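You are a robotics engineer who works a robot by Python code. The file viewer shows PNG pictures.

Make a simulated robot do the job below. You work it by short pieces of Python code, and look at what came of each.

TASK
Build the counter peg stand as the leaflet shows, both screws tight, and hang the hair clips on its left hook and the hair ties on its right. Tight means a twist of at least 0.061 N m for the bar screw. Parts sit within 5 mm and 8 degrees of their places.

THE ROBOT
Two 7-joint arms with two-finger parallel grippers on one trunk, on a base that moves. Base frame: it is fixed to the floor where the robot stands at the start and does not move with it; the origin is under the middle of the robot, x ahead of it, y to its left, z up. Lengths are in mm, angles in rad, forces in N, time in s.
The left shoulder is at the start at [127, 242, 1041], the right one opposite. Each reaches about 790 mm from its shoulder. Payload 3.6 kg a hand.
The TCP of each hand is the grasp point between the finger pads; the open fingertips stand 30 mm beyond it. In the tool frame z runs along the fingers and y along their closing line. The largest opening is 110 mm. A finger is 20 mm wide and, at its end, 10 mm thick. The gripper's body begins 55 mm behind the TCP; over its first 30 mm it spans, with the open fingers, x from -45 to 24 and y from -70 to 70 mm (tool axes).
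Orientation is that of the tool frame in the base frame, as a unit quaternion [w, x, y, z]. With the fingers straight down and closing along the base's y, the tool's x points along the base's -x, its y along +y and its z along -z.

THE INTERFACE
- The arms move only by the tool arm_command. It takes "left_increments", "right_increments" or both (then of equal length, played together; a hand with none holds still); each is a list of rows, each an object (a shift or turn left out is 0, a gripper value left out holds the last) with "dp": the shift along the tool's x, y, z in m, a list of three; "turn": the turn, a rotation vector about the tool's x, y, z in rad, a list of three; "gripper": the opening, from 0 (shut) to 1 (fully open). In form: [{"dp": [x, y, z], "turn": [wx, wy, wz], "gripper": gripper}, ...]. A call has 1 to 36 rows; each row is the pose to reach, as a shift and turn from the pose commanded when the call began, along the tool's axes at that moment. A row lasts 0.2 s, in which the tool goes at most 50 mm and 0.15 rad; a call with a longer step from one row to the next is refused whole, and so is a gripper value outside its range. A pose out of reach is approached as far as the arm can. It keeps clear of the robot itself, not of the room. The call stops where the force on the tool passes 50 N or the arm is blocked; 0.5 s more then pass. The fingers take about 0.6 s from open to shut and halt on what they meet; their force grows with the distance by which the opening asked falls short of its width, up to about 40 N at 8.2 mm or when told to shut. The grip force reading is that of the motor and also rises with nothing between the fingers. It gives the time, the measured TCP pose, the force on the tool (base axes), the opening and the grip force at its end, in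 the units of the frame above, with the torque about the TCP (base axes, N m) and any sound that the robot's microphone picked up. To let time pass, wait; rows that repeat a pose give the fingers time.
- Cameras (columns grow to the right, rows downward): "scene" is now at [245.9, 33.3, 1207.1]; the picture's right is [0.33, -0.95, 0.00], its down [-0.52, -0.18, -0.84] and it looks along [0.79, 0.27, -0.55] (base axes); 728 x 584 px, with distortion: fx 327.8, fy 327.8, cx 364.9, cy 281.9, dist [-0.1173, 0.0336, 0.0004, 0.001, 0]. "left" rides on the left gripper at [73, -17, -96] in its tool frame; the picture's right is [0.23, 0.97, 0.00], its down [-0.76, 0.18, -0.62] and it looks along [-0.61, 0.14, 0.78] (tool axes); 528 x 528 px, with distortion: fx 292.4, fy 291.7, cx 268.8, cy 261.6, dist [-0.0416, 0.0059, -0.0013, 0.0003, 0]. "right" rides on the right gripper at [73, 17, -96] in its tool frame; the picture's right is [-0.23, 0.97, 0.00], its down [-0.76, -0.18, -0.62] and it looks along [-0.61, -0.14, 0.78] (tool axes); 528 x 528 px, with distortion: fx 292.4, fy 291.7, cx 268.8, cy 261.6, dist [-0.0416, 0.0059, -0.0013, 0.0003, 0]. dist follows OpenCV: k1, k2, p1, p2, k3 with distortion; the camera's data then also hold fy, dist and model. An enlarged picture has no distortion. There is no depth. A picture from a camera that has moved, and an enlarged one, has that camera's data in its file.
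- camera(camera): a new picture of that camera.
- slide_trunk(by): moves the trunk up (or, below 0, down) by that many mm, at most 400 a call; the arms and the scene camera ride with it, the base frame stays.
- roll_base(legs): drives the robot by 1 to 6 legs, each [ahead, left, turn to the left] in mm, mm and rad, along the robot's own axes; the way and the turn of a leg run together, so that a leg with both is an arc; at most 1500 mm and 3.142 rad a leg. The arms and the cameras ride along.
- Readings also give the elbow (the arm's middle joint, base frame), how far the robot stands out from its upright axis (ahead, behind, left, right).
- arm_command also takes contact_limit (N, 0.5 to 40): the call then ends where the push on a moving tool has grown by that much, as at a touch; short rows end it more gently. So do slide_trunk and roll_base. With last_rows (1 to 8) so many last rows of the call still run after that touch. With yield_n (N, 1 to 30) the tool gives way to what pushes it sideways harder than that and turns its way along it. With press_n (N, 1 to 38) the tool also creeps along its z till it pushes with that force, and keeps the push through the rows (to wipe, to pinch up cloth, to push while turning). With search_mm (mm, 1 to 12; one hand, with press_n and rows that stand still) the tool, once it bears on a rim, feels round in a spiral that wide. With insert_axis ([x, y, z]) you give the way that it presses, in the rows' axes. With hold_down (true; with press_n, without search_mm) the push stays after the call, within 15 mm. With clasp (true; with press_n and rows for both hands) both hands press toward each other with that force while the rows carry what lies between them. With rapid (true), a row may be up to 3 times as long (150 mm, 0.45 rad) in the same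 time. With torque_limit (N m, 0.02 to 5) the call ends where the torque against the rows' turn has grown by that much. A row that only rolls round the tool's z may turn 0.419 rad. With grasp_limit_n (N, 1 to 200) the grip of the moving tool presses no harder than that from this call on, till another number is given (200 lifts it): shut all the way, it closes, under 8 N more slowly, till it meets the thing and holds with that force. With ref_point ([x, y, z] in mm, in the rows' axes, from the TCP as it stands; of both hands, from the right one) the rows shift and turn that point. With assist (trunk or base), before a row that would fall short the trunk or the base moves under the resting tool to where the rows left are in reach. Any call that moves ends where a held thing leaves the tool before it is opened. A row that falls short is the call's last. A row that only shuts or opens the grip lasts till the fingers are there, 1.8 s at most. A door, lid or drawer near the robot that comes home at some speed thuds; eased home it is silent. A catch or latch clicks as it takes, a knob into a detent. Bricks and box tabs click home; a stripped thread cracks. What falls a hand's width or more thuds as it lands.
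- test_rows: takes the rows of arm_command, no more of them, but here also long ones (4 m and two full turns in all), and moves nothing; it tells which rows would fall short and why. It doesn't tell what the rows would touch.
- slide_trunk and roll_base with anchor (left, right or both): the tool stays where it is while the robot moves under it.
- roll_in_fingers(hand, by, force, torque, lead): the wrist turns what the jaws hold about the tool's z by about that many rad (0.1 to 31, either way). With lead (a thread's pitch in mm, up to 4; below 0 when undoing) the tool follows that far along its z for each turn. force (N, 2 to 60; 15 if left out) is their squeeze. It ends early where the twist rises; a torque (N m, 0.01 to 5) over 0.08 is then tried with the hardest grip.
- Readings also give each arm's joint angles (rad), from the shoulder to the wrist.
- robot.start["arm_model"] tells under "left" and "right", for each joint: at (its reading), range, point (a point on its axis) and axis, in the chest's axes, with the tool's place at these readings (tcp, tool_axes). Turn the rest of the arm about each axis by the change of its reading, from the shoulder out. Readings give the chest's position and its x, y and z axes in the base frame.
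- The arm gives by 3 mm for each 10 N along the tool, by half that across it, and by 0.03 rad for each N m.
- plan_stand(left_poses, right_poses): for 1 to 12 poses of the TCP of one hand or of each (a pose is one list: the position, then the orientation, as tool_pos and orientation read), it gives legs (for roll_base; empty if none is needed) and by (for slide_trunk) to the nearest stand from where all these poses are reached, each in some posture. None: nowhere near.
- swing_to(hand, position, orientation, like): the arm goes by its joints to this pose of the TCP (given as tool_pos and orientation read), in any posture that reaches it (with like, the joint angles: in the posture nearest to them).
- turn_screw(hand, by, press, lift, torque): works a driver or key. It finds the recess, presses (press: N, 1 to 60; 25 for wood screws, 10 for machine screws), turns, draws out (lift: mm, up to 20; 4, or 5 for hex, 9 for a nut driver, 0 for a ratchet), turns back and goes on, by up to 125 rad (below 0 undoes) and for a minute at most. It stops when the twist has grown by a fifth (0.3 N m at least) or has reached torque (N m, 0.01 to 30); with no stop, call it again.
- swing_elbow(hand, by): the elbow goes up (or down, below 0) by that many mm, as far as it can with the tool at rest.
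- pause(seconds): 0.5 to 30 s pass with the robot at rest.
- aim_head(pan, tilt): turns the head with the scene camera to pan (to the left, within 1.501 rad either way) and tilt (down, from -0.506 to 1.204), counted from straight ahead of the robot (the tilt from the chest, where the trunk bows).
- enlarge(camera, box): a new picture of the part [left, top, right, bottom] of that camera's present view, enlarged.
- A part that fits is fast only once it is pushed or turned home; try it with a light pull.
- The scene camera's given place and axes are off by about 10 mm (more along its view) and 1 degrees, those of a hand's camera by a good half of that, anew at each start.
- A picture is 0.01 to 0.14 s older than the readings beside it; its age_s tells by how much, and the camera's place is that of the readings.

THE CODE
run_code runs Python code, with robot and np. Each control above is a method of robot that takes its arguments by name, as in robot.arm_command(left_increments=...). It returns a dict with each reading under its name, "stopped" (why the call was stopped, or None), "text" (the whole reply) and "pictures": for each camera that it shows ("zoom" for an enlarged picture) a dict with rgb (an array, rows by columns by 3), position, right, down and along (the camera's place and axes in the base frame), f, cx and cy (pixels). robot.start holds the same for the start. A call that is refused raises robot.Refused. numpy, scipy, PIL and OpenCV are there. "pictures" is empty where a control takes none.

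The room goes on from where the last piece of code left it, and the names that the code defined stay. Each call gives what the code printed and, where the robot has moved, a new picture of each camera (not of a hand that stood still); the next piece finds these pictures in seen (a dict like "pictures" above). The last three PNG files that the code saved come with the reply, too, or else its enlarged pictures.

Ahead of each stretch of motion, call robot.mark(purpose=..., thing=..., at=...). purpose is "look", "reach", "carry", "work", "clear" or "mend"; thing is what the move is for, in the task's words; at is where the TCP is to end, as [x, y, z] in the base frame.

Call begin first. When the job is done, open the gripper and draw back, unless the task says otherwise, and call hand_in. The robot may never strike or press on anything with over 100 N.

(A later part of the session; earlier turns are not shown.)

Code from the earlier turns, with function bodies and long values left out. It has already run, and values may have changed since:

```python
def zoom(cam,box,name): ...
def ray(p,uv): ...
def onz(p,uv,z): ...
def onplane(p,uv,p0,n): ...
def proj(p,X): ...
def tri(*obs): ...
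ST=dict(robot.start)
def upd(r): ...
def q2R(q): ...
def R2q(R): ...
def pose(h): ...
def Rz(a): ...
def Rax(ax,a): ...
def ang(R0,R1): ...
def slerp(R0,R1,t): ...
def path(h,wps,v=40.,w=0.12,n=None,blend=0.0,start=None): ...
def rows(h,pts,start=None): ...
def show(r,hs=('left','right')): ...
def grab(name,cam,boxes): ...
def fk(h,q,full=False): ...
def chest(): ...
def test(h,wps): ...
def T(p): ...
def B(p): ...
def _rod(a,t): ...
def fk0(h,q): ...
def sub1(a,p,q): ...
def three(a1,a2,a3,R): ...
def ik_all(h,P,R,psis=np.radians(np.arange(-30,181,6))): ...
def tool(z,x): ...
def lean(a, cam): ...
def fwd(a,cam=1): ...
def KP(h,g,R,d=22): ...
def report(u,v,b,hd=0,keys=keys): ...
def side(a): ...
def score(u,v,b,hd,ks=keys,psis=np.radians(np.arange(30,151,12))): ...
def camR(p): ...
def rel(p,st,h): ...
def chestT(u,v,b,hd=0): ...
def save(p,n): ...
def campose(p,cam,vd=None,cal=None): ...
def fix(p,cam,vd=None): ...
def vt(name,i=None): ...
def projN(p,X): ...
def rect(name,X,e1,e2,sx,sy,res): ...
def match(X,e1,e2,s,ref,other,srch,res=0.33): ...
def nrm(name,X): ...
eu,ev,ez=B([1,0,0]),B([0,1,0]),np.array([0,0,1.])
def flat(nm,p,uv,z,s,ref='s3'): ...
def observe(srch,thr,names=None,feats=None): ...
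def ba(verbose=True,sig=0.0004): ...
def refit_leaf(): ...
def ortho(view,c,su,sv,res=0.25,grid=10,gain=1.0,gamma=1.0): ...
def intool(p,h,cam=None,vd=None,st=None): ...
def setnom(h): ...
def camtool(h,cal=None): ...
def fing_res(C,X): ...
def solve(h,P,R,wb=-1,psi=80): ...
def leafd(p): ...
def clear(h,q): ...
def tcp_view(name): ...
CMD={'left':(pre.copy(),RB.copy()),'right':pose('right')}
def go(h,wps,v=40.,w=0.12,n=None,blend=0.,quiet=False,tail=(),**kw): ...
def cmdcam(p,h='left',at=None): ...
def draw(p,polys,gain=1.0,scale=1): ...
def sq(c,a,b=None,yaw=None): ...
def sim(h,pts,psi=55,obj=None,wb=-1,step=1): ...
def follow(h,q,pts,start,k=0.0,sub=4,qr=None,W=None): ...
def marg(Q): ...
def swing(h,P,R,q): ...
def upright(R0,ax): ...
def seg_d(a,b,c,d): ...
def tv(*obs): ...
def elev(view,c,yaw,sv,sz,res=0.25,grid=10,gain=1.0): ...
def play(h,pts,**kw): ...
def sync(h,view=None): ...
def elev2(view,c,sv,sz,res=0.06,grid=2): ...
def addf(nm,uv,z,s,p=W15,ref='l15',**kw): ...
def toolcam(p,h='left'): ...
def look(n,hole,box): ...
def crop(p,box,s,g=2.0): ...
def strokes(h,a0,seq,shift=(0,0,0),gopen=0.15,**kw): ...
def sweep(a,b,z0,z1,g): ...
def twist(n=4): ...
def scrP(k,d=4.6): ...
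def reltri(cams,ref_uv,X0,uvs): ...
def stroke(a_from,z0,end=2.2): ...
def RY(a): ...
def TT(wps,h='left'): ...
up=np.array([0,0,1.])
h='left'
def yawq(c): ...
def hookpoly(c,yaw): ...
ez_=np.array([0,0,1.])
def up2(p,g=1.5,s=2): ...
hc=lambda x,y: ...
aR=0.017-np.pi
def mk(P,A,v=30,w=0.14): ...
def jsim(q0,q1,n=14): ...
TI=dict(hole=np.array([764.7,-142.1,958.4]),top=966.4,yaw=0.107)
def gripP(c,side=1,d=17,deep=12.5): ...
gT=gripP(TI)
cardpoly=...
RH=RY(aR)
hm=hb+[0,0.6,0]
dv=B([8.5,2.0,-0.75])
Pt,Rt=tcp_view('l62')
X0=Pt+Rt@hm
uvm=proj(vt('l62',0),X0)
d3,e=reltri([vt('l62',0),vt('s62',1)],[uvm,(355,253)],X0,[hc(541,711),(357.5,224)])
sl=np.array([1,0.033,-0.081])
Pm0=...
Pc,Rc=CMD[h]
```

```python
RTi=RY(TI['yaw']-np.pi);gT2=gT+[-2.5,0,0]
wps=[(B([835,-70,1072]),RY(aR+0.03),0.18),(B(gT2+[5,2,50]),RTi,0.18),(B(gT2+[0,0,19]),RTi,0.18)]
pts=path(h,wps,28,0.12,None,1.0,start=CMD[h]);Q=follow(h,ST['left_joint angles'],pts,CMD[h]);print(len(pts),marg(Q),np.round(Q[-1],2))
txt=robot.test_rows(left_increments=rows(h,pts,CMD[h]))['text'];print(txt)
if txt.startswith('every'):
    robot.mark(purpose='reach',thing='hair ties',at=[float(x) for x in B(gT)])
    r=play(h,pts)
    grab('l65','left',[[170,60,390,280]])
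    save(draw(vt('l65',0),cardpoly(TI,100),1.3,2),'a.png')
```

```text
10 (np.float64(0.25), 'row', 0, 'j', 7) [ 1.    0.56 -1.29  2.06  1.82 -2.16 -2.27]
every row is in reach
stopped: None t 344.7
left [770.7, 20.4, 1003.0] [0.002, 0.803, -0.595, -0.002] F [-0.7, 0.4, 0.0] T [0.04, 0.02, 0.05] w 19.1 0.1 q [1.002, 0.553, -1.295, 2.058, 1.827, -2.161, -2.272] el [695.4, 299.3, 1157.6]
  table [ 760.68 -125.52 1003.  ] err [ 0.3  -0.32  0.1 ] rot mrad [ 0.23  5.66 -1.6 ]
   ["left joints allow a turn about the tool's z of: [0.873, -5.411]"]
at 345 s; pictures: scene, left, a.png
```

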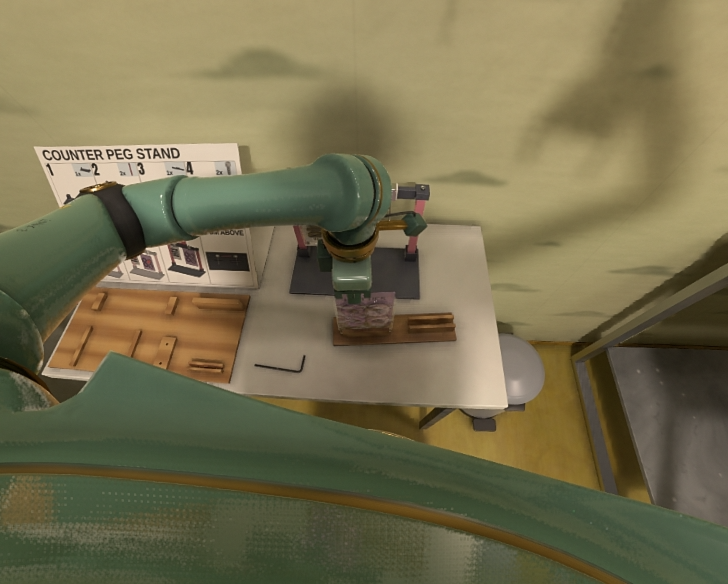

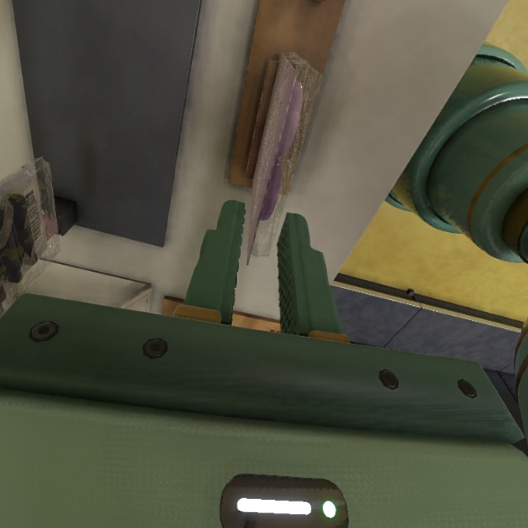

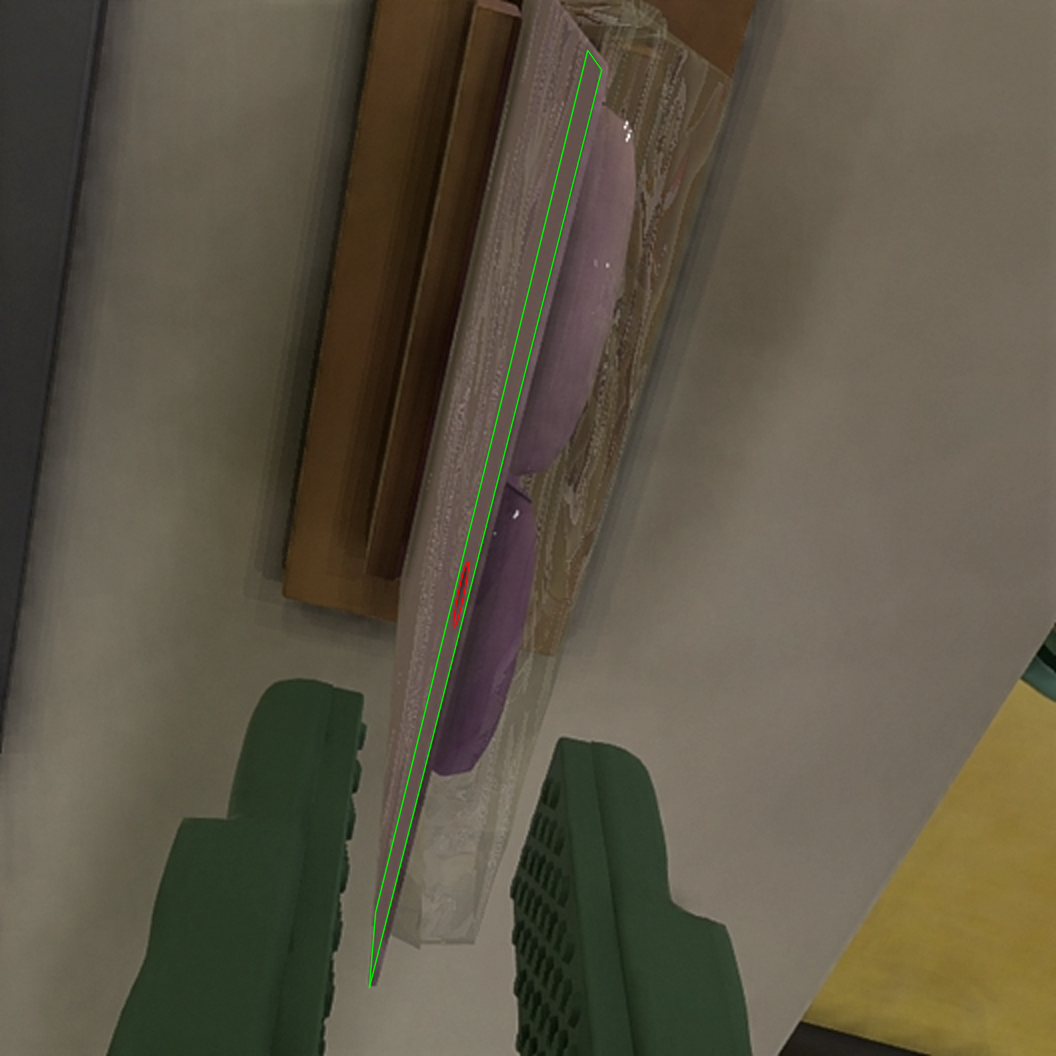

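```python
t=vt('l65',0);Pt,Rt=tcp_view('l65');print(T(Pt),T(pose(h)[0]))
e1=[Rt.T@(onz(t,hc(*uv),966.4)-Pt) for uv in[(604,80),(478,592),(376,984)]];print(np.round(e1,2))
ho=Rt.T@(B(TI['hole'])-Pt);print('hole',ho)
Pc,Rc=CMD[h];dy=np.mean([e[1] for e in e1[1:]]);dz=e1[1][2]-17.9
Pg=Pc+Rc@np.array([ho[0]-17.2,dy,0])-dz*up;print(dy,dz,T(Pg))
if abs(dy)<3.5 and 15<dz<22:
    pts=[(Pc+(Pg-Pc)*[0.7,0.7,0.2],Rc,0.17),(Pg+9*up,Rc,0.17),(Pg+3*up,Rc,0.15),(Pg,Rc,0.12),(Pg,Rc,0.06),(Pg,Rc,0.0)]
    r=play(h,pts)
    grab('l66','left',[[180,30,390,240],[215,135,303,223]])
    save(up2(vt('l66',0),1.4,2),'a.png');save(up2(vt('l66',1),1.5,2),'b.png')
```

```text
[ 761.17 -126.7  1003.64] [ 760.68 -125.52 1003.  ]
[[ 65.22  -1.63  36.93]
 [ 19.86  -1.18  37.14]
 [-33.45  -1.33  37.38]]
hole [15.89 -2.14 45.15]
-1.2574379224653303 19.242664712720988 [ 761.5  -123.76  983.66]
stopped: None t 346.6
left [771.6, 22.3, 985.2] [0.002, 0.804, -0.595, -0.002] F [0.3, 0.1, 2.1] T [0.05, -0.04, 0.02] w 0.0 39.0 q [0.937, 0.548, -1.272, 2.025, 1.759, -2.149, -2.327] el [683.2, 296.1, 1146.2]
  table [ 761.93 -123.82  985.2 ] err [ 0.43 -0.06  1.54] rot mrad [ 0.23  5.65 -0.41]
   ["left joints allow a turn about the tool's z of: [0.698, -5.411]"]
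at 347 s; pictures: scene, left, a.png, b.png
```

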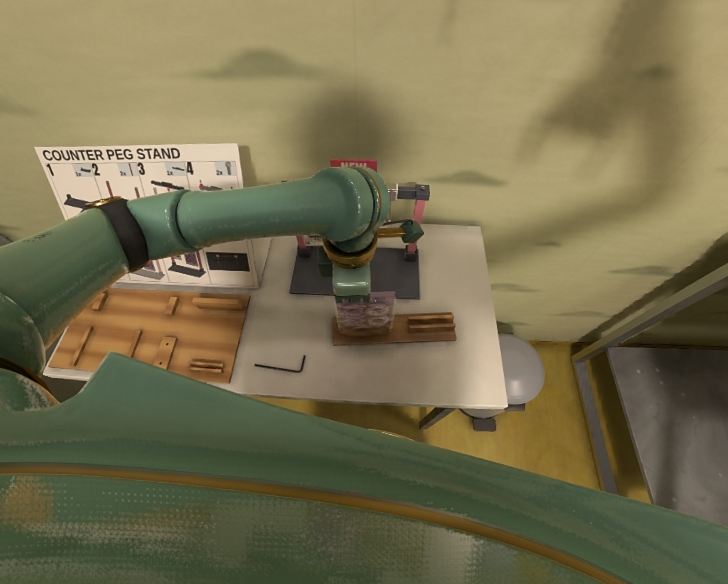

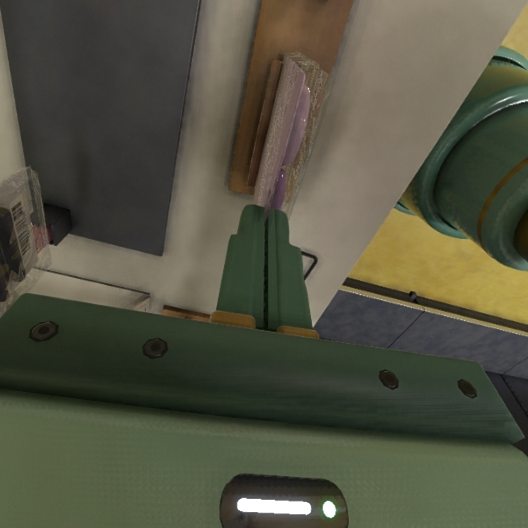

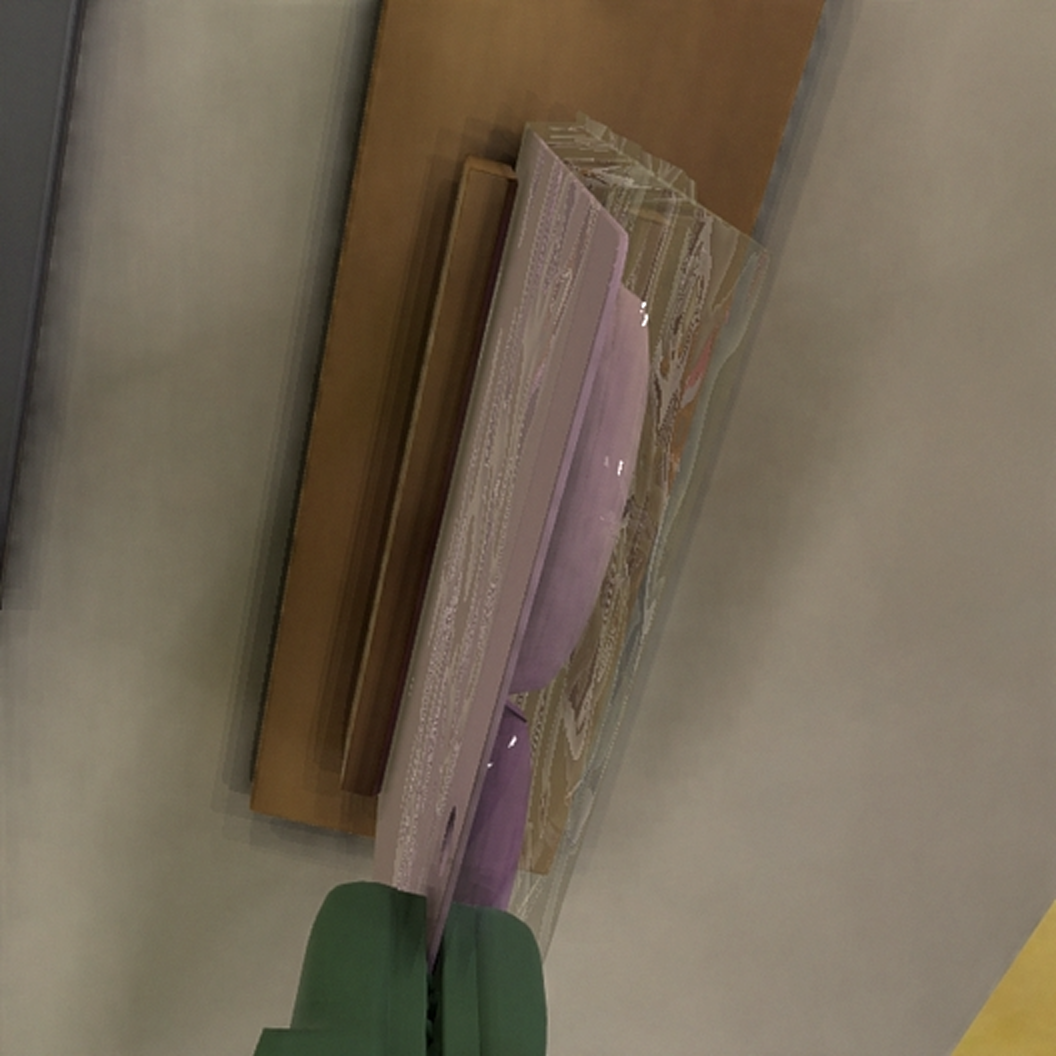

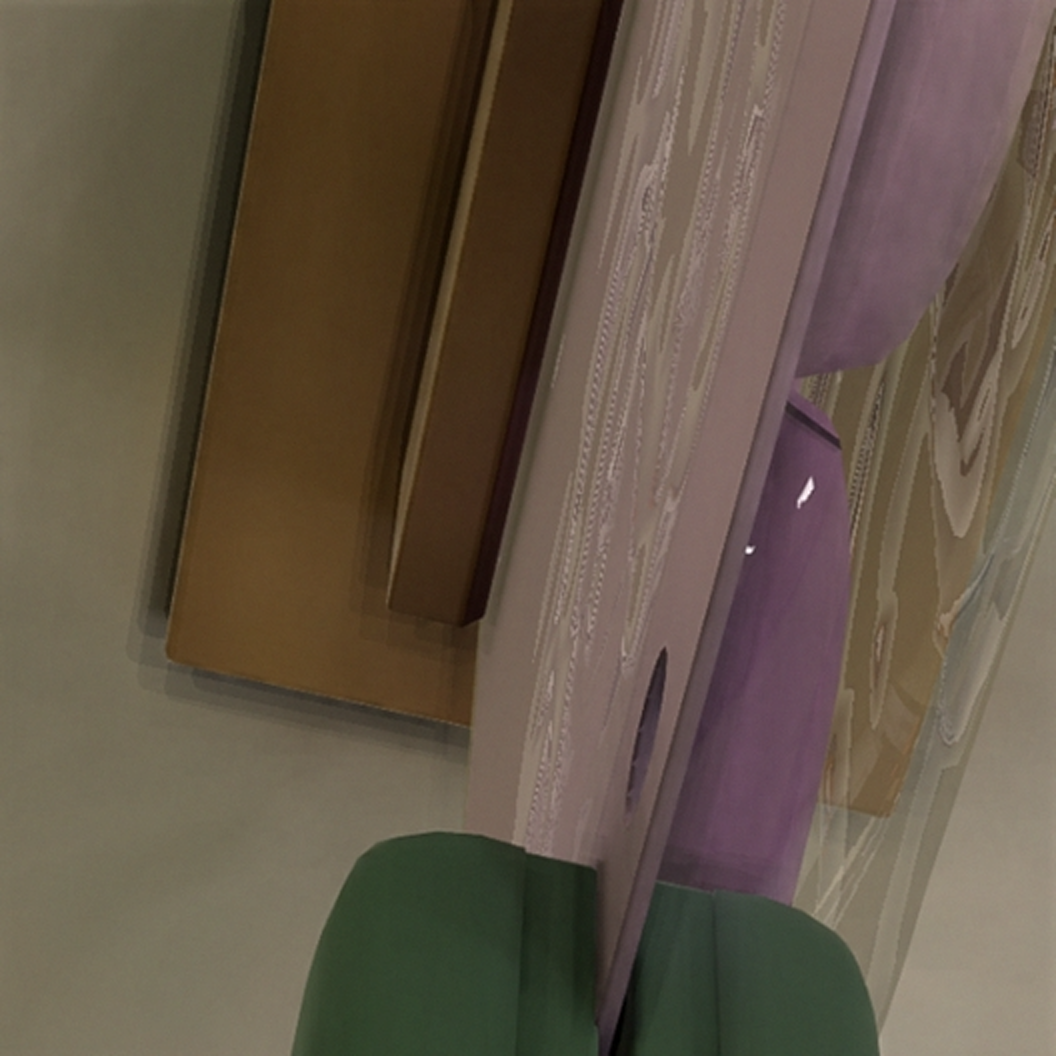

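```python
tc=toolcam(vt('l66',1));hb=onplane(tc,hc(646,738),[0,0,27.2],ez_);print(hb);hm=hb+[0,0.6,0]
pegR=np.array([874.0,-176.0,1021.2]);Pc,Rc=CMD[h]
so=B(pegR+[-14,0.3,0.6])-RH@hm;print(T(so))
wps=[(Pc+50*up,Rc,0),(so+B([-30,1,0]),RH,0),(so,RH,0)]
pts=path(h,wps,18,0.12,None,0.8,start=CMD[h]);print(np.round([T(p[0]) for p in pts]).tolist())
txt=robot.test_rows(left_increments=rows(h,pts+[(so+B([k,0,0]),RH,0) for k in range(4,48,4)],CMD[h]))['text'];print(txt)
if txt.startswith('every'):
    robot.mark(purpose='carry',thing='hair ties',at=[float(x) for x in B([903,-175,1019])-RH@hm])
    r=play(h,pts)
    grab('l67','left',[[215,135,303,223],[100,100,280,280]]);grab('s67','scene',[[350,170,430,234],[370,210,410,242]])
    save(up2(vt('l67',0),1.4,2),'a.png');save(up2(vt('s67',1),1.6,1),'b.png');save(up2(vt('s67',0),1.6,1),'c.png')
```

```text
[16.9  -0.87 27.2 ]
[ 859.44 -158.8  1049.  ]
[[761.0, -124.0, 992.0], [761.0, -124.0, 1009.0], [762.0, -124.0, 1024.0], [769.0, -128.0, 1034.0], [783.0, -135.0, 1039.0], [798.0, -142.0, 1042.0], [812.0, -149.0, 1045.0], [827.0, -155.0, 1048.0], [843.0, -158.0, 1049.0], [854.0, -159.0, 1049.0], [859.0, -159.0, 1049.0]]
every row is in reach
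stopped: None t 349.3
left [875.7, 5.1, 1049.7] [0.001, 0.778, -0.628, -0.004] F [0.3, 0.2, -0.9] T [0.01, 0.0, -0.02] w 0.0 40.3 q [1.147, 0.391, -1.175, 1.656, 1.951, -2.25, -2.56] el [729.8, 252.2, 1192.2]
  table [ 860.9  -160.38 1049.7 ] err [ 1.46 -1.57  0.7 ] rot mrad [4.84 6.68 5.57]
   ["left joints allow a turn about the tool's z of: [0.698, -6.283]"]
at 349 s; pictures: scene, left, a.png, b.png, c.png
```

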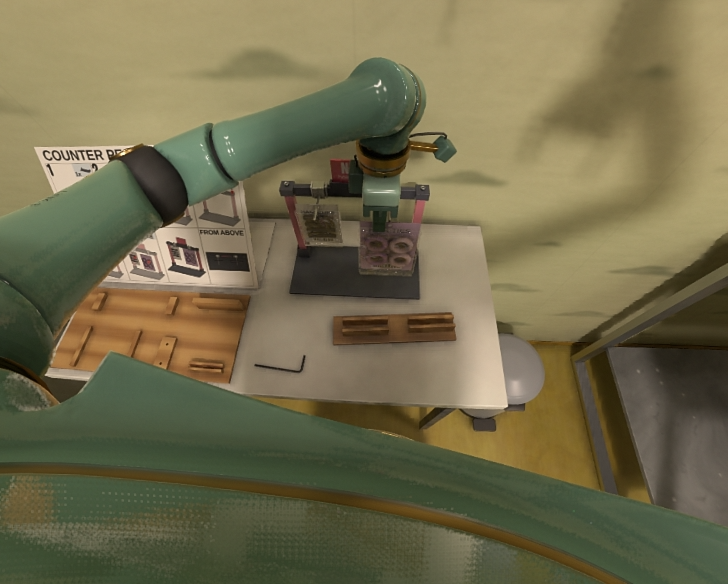

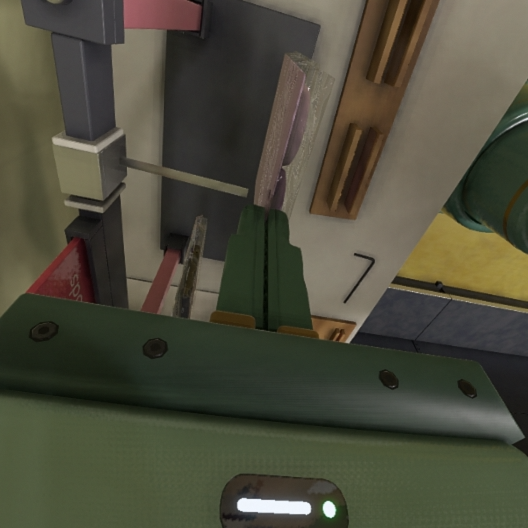

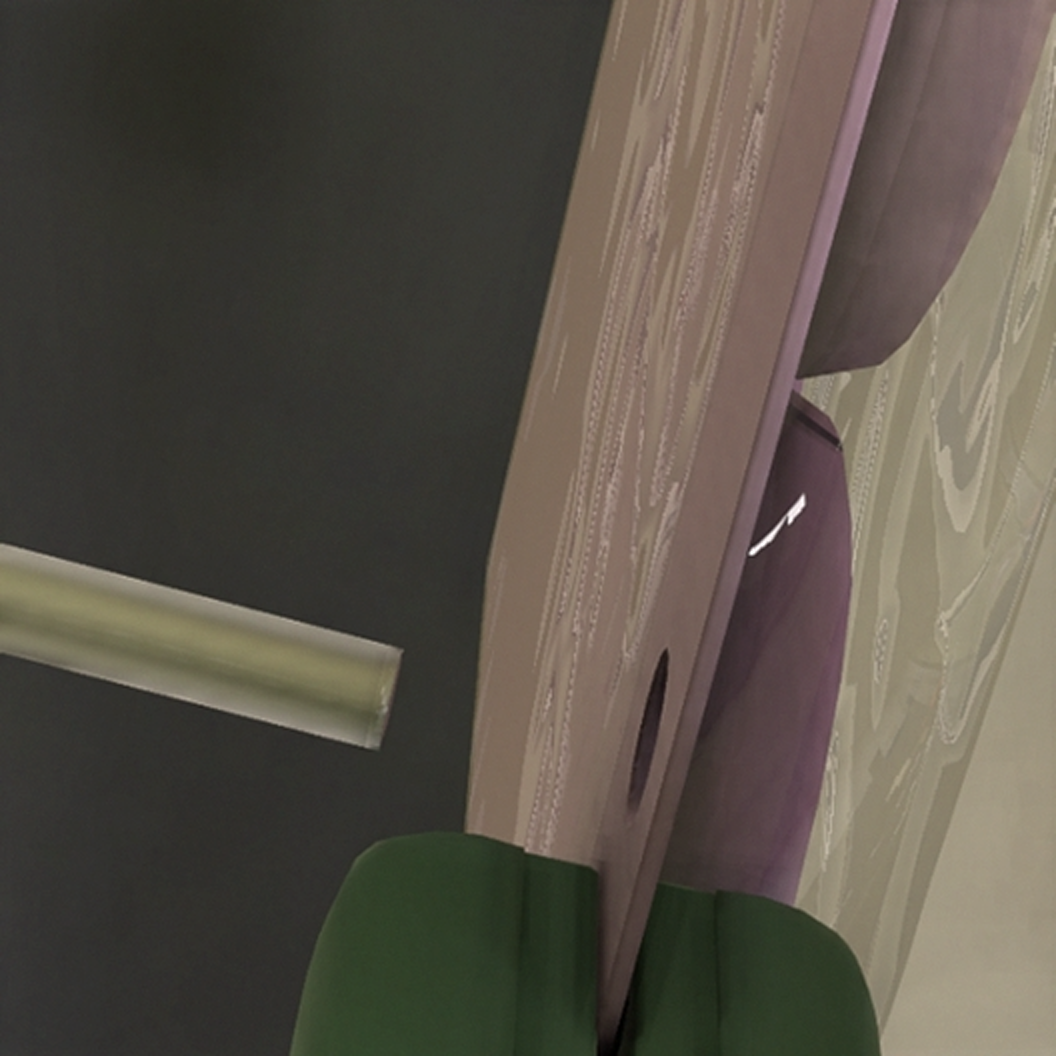

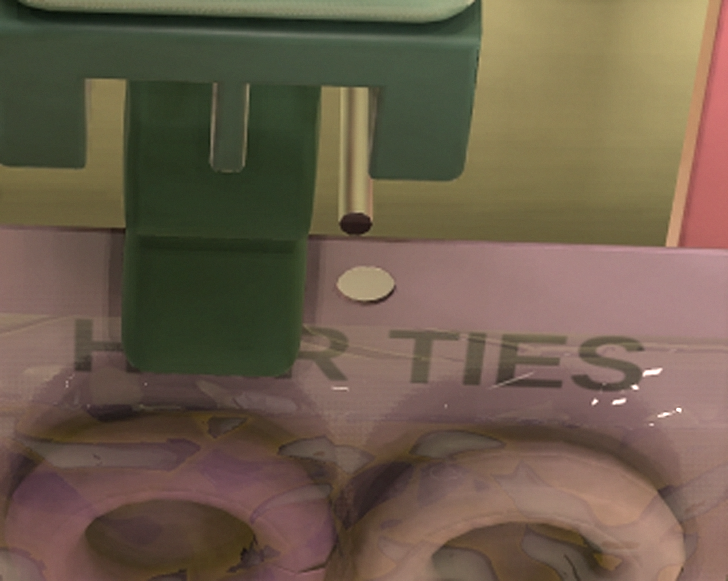

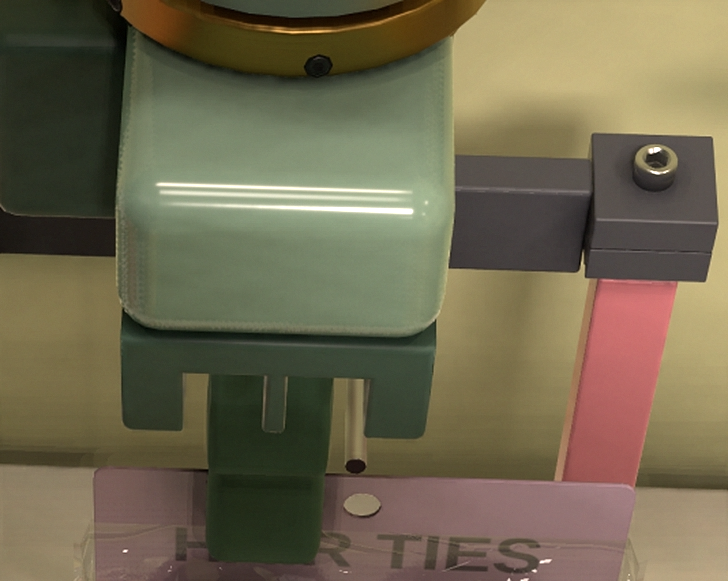

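```python
Pt,Rt=tcp_view('l67');X0=Pt+Rt@hm;uvm=proj(vt('l67',0),X0)
d,e=reltri([vt('l67',0),vt('s67',1)],[uvm,(366,283.5)],X0,[hc(391,700),(355.5,223)]);print('tip',d,e,T(X0))
print('header top left',tv(('l64',0,(20,222)),('s58',1,(456,1))))
print('header top right',T(onplane(vt('s58',0),(201,13),B([936.5,-150,1092]),eu)))
# lower front edge of the gripper body, seen by the head camera, taken at 70 mm in front of the TCP
for y in(50,60,70):
    X=onplane(vt('s67',0),(400,438),Pt+Rt@[0,y,0],Rt[:,1]);print(y,np.round(Rt.T@(X-Pt),1))
```

```text
tip [10.42  1.54 -1.25] [0.03, 0.03] [ 863.37 -176.55 1021.59]
header top left (array([ 935.79,  -75.54, 1093.86]), [0.93, 0.93])
header top right [ 936.5  -151.31 1093.04]
50 [ 20.4  50.  -48. ]
60 [ 19.6  60.  -59.1]
70 [ 18.8  70.  -70.2]
at 349 s; pictures: none, as the robot has not moved
```

```python
Pc,Rc=CMD[h];Pm0=pose(h)[0];dv=B([6.5,1.6,-1.05])
r=play(h,[(Pc+dv*0.55,Rc,0),(Pc+dv,Rc,0)]);print('moved',T(pose(h)[0]-Pm0))
grab('s68','scene',[[370,210,410,242]]);grab('l68','left',[[215,135,303,223]])
save(up2(vt('s68',0),1.8,1),'b.png');save(up2(vt('l68',0),1.4,2),'a.png')
```

```text
stopped: None t 349.9
left [882.0, 8.9, 1047.9] [0.002, 0.778, -0.629, -0.004] F [0.5, 0.1, -0.6] T [0.0, -0.04, 0.0] w 0.0 39.8 q [1.143, 0.389, -1.164, 1.634, 1.941, -2.246, -2.588] el [729.9, 250.6, 1188.8]
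  table [ 867.81 -157.83 1047.9 ] err [ 1.86 -0.63 -0.05] rot mrad [3.55 8.21 4.01]
   ["left joints allow a turn about the tool's z of: [0.698, -6.283]"]
moved [ 6.9   2.54 -1.8 ]
at 350 s; pictures: scene, left, b.png, a.png
```

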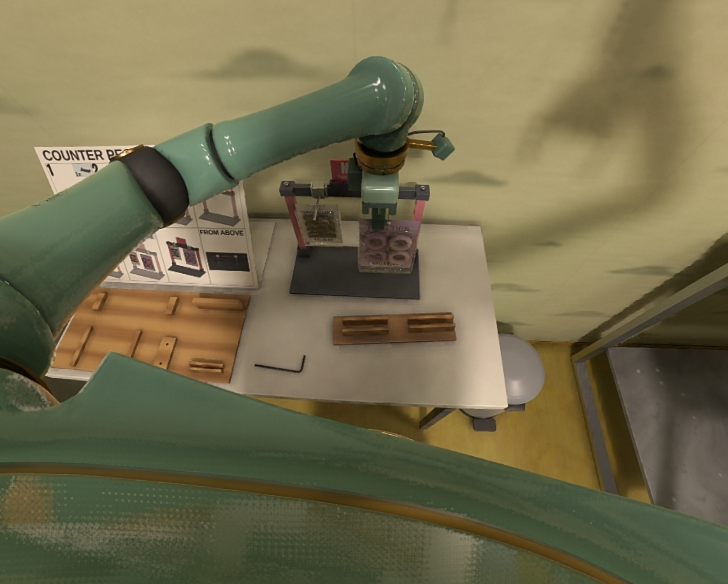

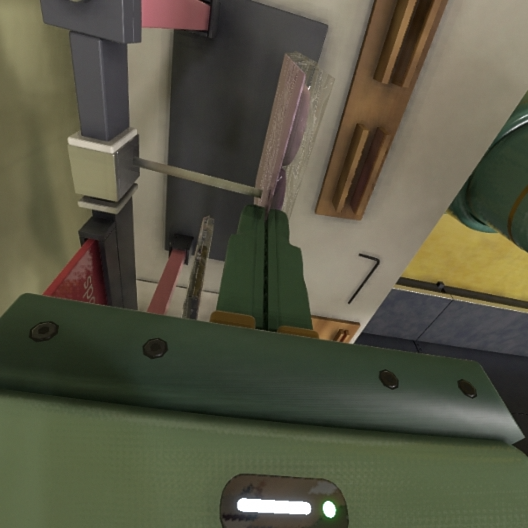

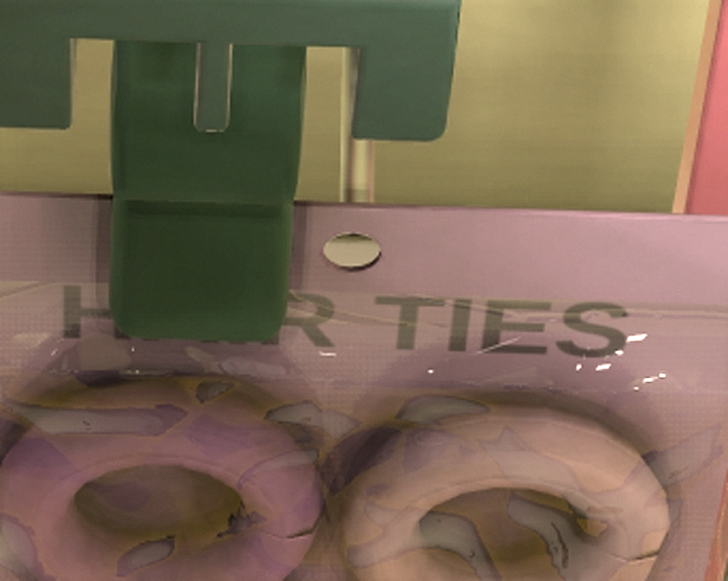

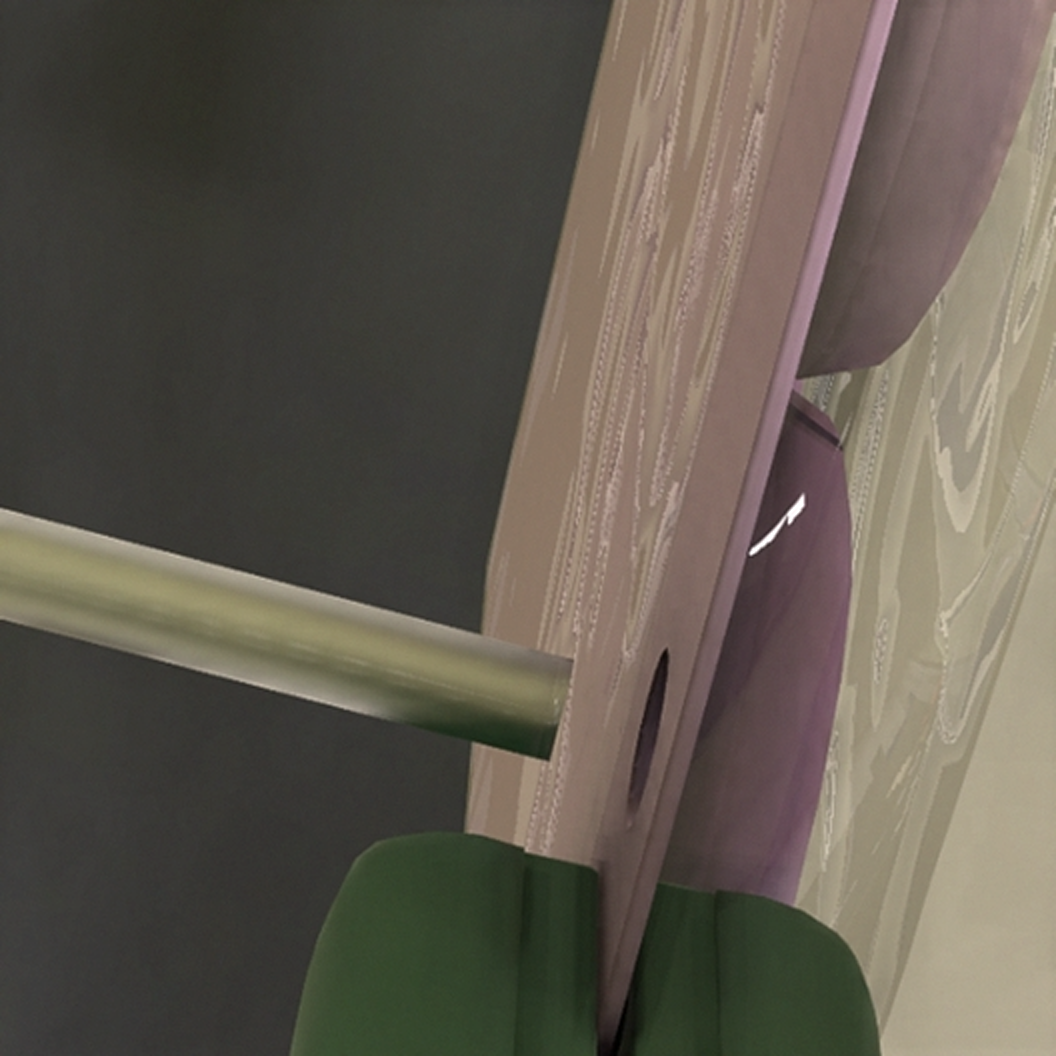

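```python
Pt,Rt=tcp_view('l68');X0=Pt+Rt@hm;uvm=proj(vt('l68',0),X0)
d3,e=reltri([vt('l68',0),vt('s68',0)],[uvm,(352,250)],X0,[hc(562,710),(356,223)]);print('tip',d3,e)
sl=np.array([1,0.015,-0.068])
if abs(d3[1])<1.3 and abs(d3[2])<1.3:
    Pc,Rc=CMD[h];Pm0=pose(h)[0]
    lat=np.array([0,d3[1],d3[2]])-np.array([0,sl[1],sl[2]])*d3[0];print(lat)
    pts=[(Pc+B(lat*min(1,s/2)+sl*s),Rc,0) for s in(2,4.5,8,12,17,22,26,30,d3[0]+29.3)]
    r=play(h,pts,contact_limit=2.5);print('moved',T(pose(h)[0]-Pm0))
    grab('s69','scene',[[350,170,430,234]]);grab('l69','left',[[190,110,370,290]])
    save(up2(vt('s69',0),1.8,1),'b.png');save(up2(vt('l69',0),1.4,2),'a.png')
```

```text
tip [ 4.07 -0.36  0.19] [0.03, 0.03]
[ 0.   -0.42  0.47]
stopped: None t 352.0
left [914.2, 16.4, 1047.7] [0.002, 0.778, -0.629, -0.004] F [0.0, 0.6, -0.4] T [0.01, 0.02, 0.01] w 0.0 39.5 q [1.154, 0.347, -1.126, 1.489, 1.901, -2.238, -2.709] el [736.0, 240.6, 1189.7]
  table [ 900.85 -156.55 1047.7 ] err [1.54 0.57 1.55] rot mrad [3.55 8.21 4.01]
   ["left joints allow a turn about the tool's z of: [0.349, -6.283]"]
moved [33.04  1.28 -0.2 ]
at 352 s; pictures: scene, left, b.png, a.png
```

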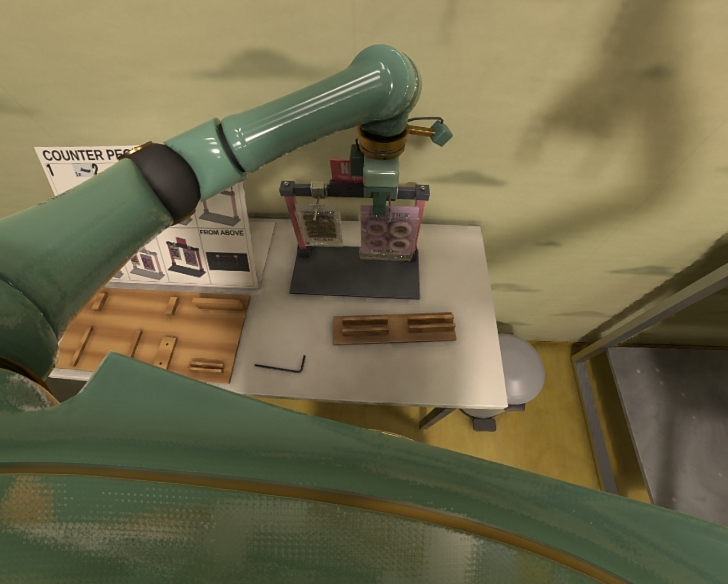

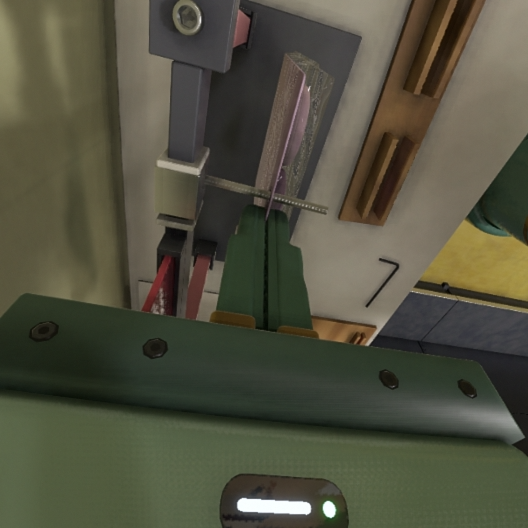

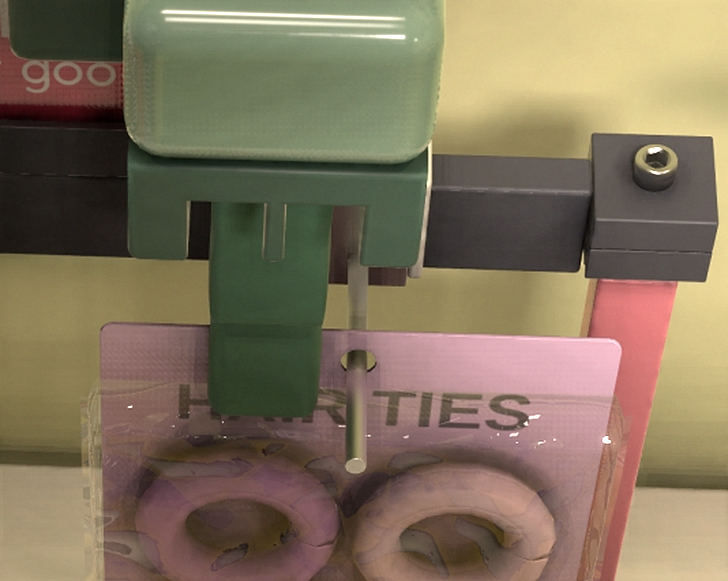

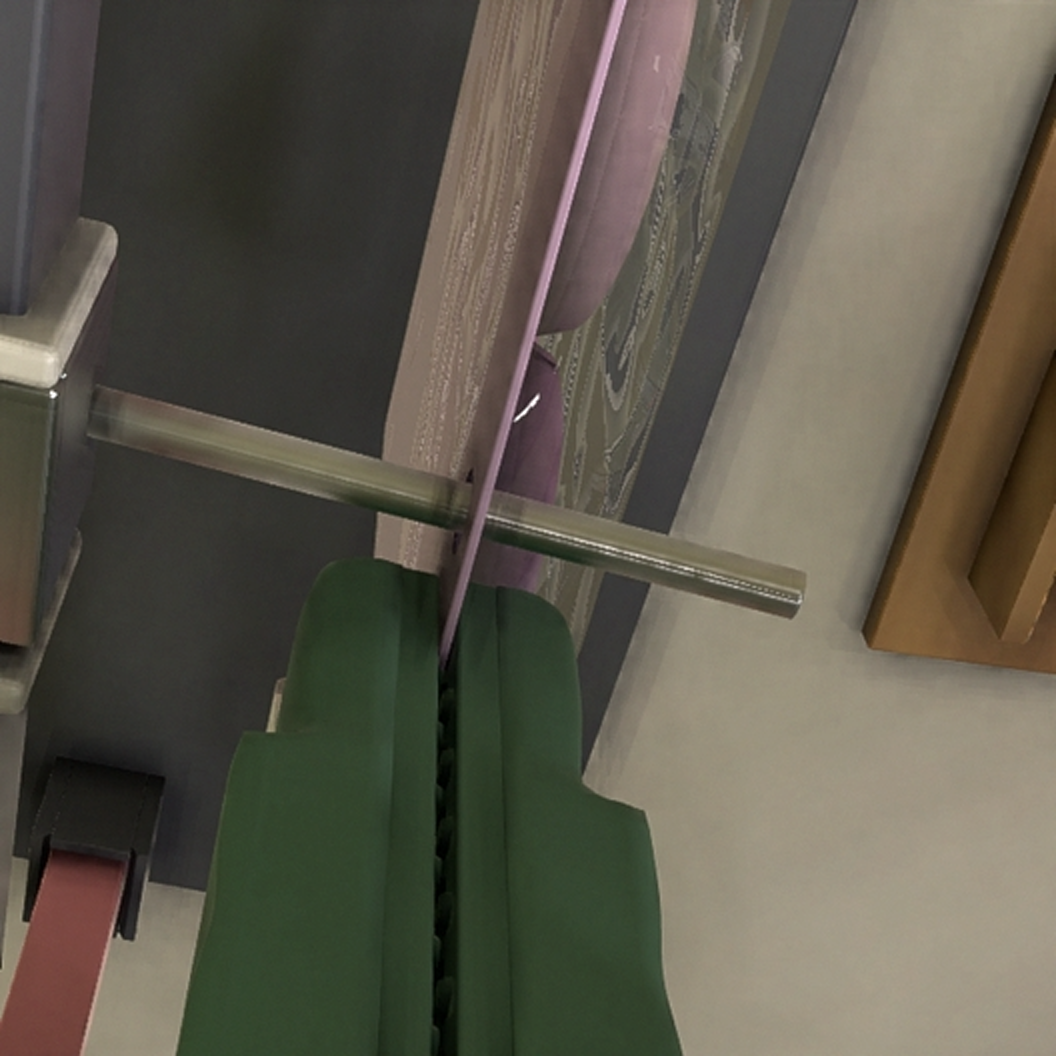

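```python
Pc,Rc=CMD[h];P1=Pc+B([2.2,0,-1.4])
robot.mark(purpose='clear',thing='hair ties',at=[float(x) for x in P1+33*up])
r=play(h,[(P1,Rc,0.0),(P1,Rc,0.0),(P1,Rc,0.07),(P1,Rc,0.125),(P1+5*up+B([-0.7,0,0]),Rc,0.13),(P1+18*up+B([-1.5,0,0]),Rc,0.14),(P1+33*up+B([-2,0,0]),Rc,0.14)])
grab('s70','scene',[[345,175,445,255]]);grab('l70','left',[[130,50,370,290]])
save(up2(vt('s70',0),1.8,1),'b.png');save(up2(vt('l70',0),1.4,2),'a.png')
```

```text
stopped: None t 354.7
left [914.5, 14.0, 1078.8] [0.001, 0.777, -0.629, -0.003] F [1.2, -1.6, 0.0] T [0.01, -0.01, -0.02] w 14.9 0.0 q [1.23, 0.358, -1.145, 1.508, 2.005, -2.281, -2.648] el [743.2, 244.1, 1213.8]
  table [ 900.69 -158.96 1078.8 ] err [ 1.18 -1.84  1.05] rot mrad [3.31 5.39 2.75]
   ["left joints allow a turn about the tool's z of: [0.524, -6.283]"]
at 355 s; pictures: scene, left, b.png, a.png
```

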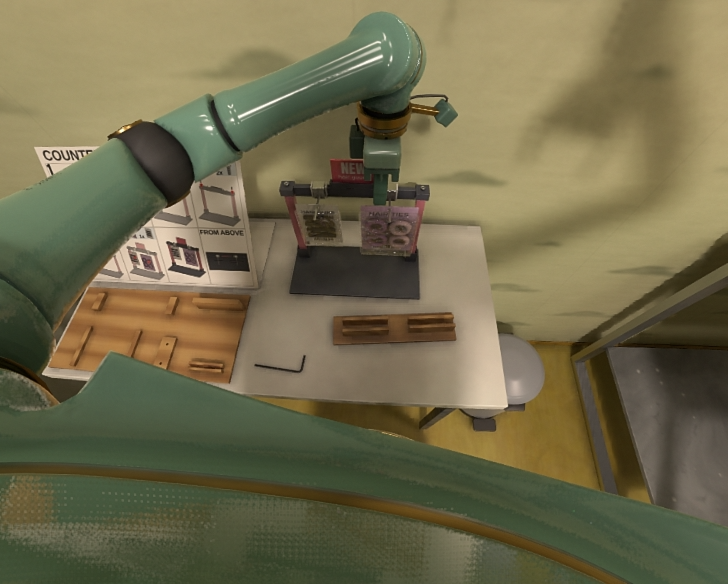

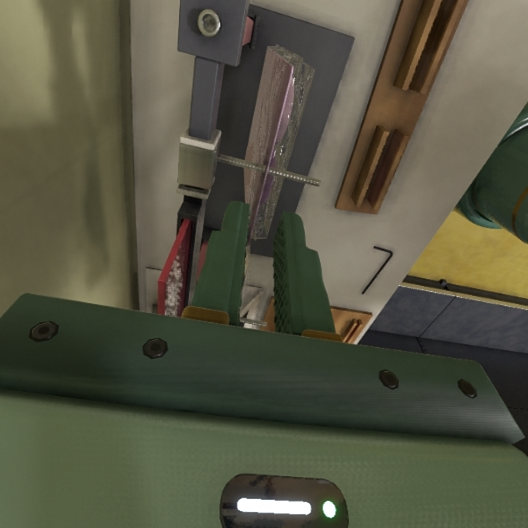

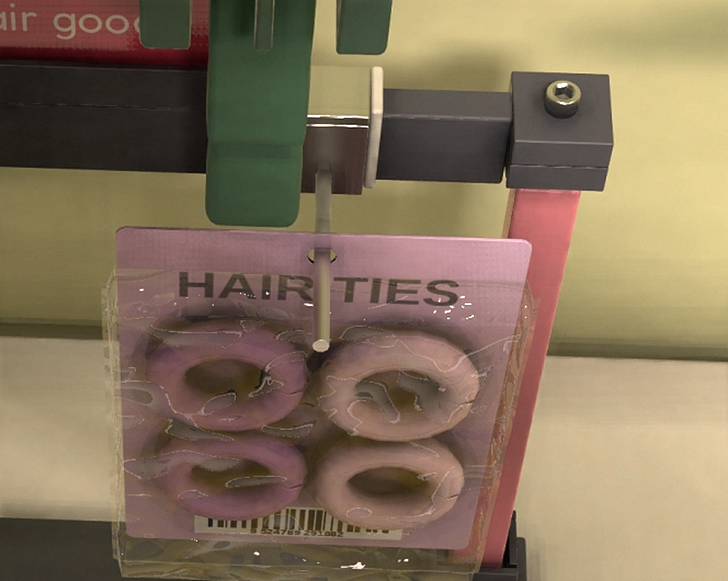

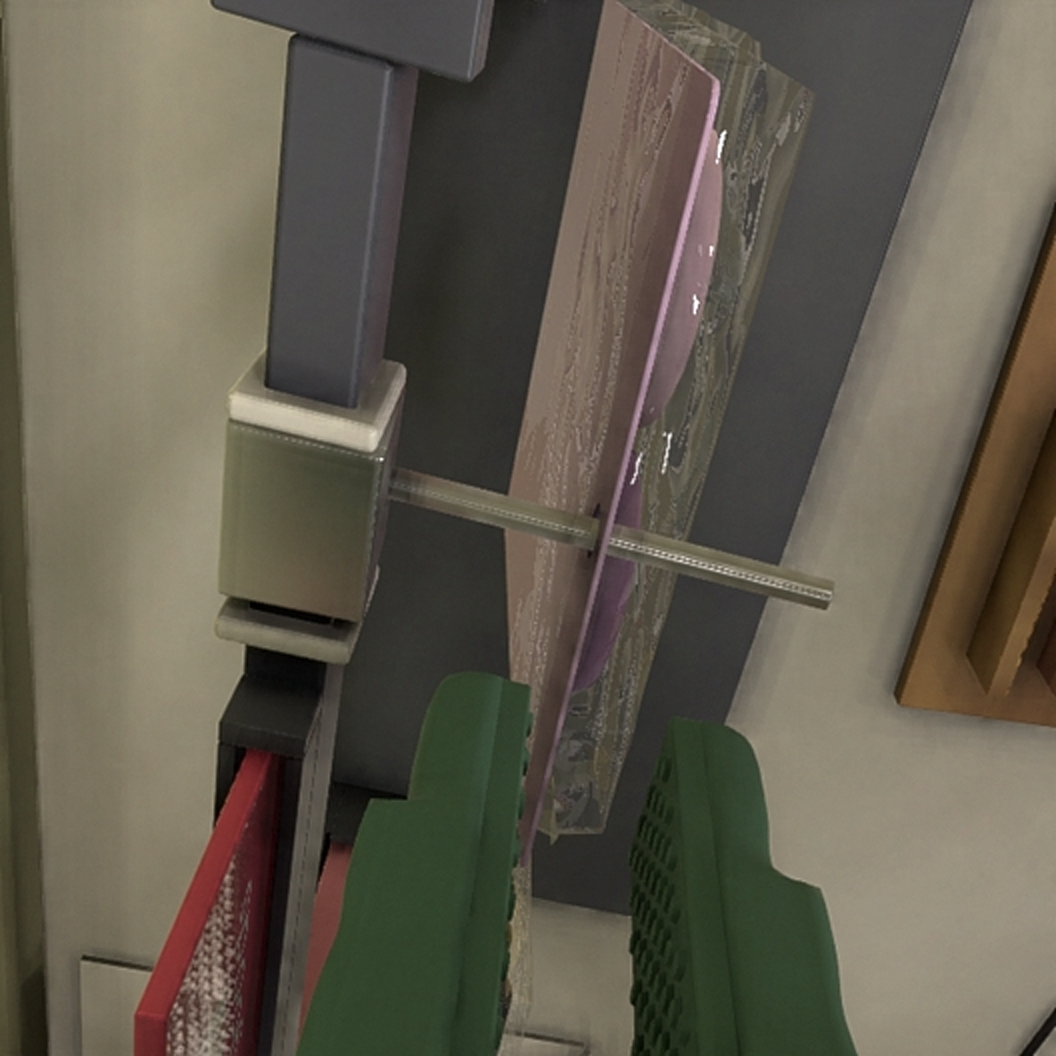

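```python
Pend=B([785,50,1135])
wps=[(B([835,-135,1110]),RY(aR+0.05),0.25),(Pend,RY(aR+0.35),1.0)]
pts=path(h,wps,32,0.12,None,1.0,start=CMD[h]);Q=follow(h,ST['left_joint angles'],pts,CMD[h]);print(len(pts),marg(Q),np.round(Q[-1],2),min(clear(h,q)[0] for q in Q))
txt=robot.test_rows(left_increments=rows(h,pts,CMD[h]))['text'];print(txt)
if txt.startswith('every'):
    robot.mark(purpose='clear',thing='peg stand',at=[float(x) for x in Pend])
    r=play(h,pts)
    grab('s71','scene',[[262,150,448,300],[275,170,355,250],[355,170,435,260]])
    save(up2(vt('s71',0),1.6,1),'a.png')
    zoom('scene',[130,222,256,285],'b.png')
```

```text
11 (np.float64(0.22), 'row', 10, 'j', 4) [ 1.25  1.17 -1.11  2.29  2.29 -2.17 -2.31] 172.57805056963852
every row is in reach
stopped: None t 357.3
left [762.0, 198.1, 1136.6] [0.003, 0.876, -0.482, -0.001] F [1.0, -0.2, 0.1] T [0.0, 0.0, -0.01] w 109.9 0.0 q [1.26, 1.169, -1.117, 2.283, 2.304, -2.176, -2.307] el [604.6, 435.5, 1275.8]
  table [ 785.7    50.62 1136.6 ] err [0.7  0.62 1.6 ] rot mrad [-3.32  5.39  7.76]
   ["left joints allow a turn about the tool's z of: [1.047, -5.585]"]
at 357 s; pictures: scene, left, a.png, b.png
```

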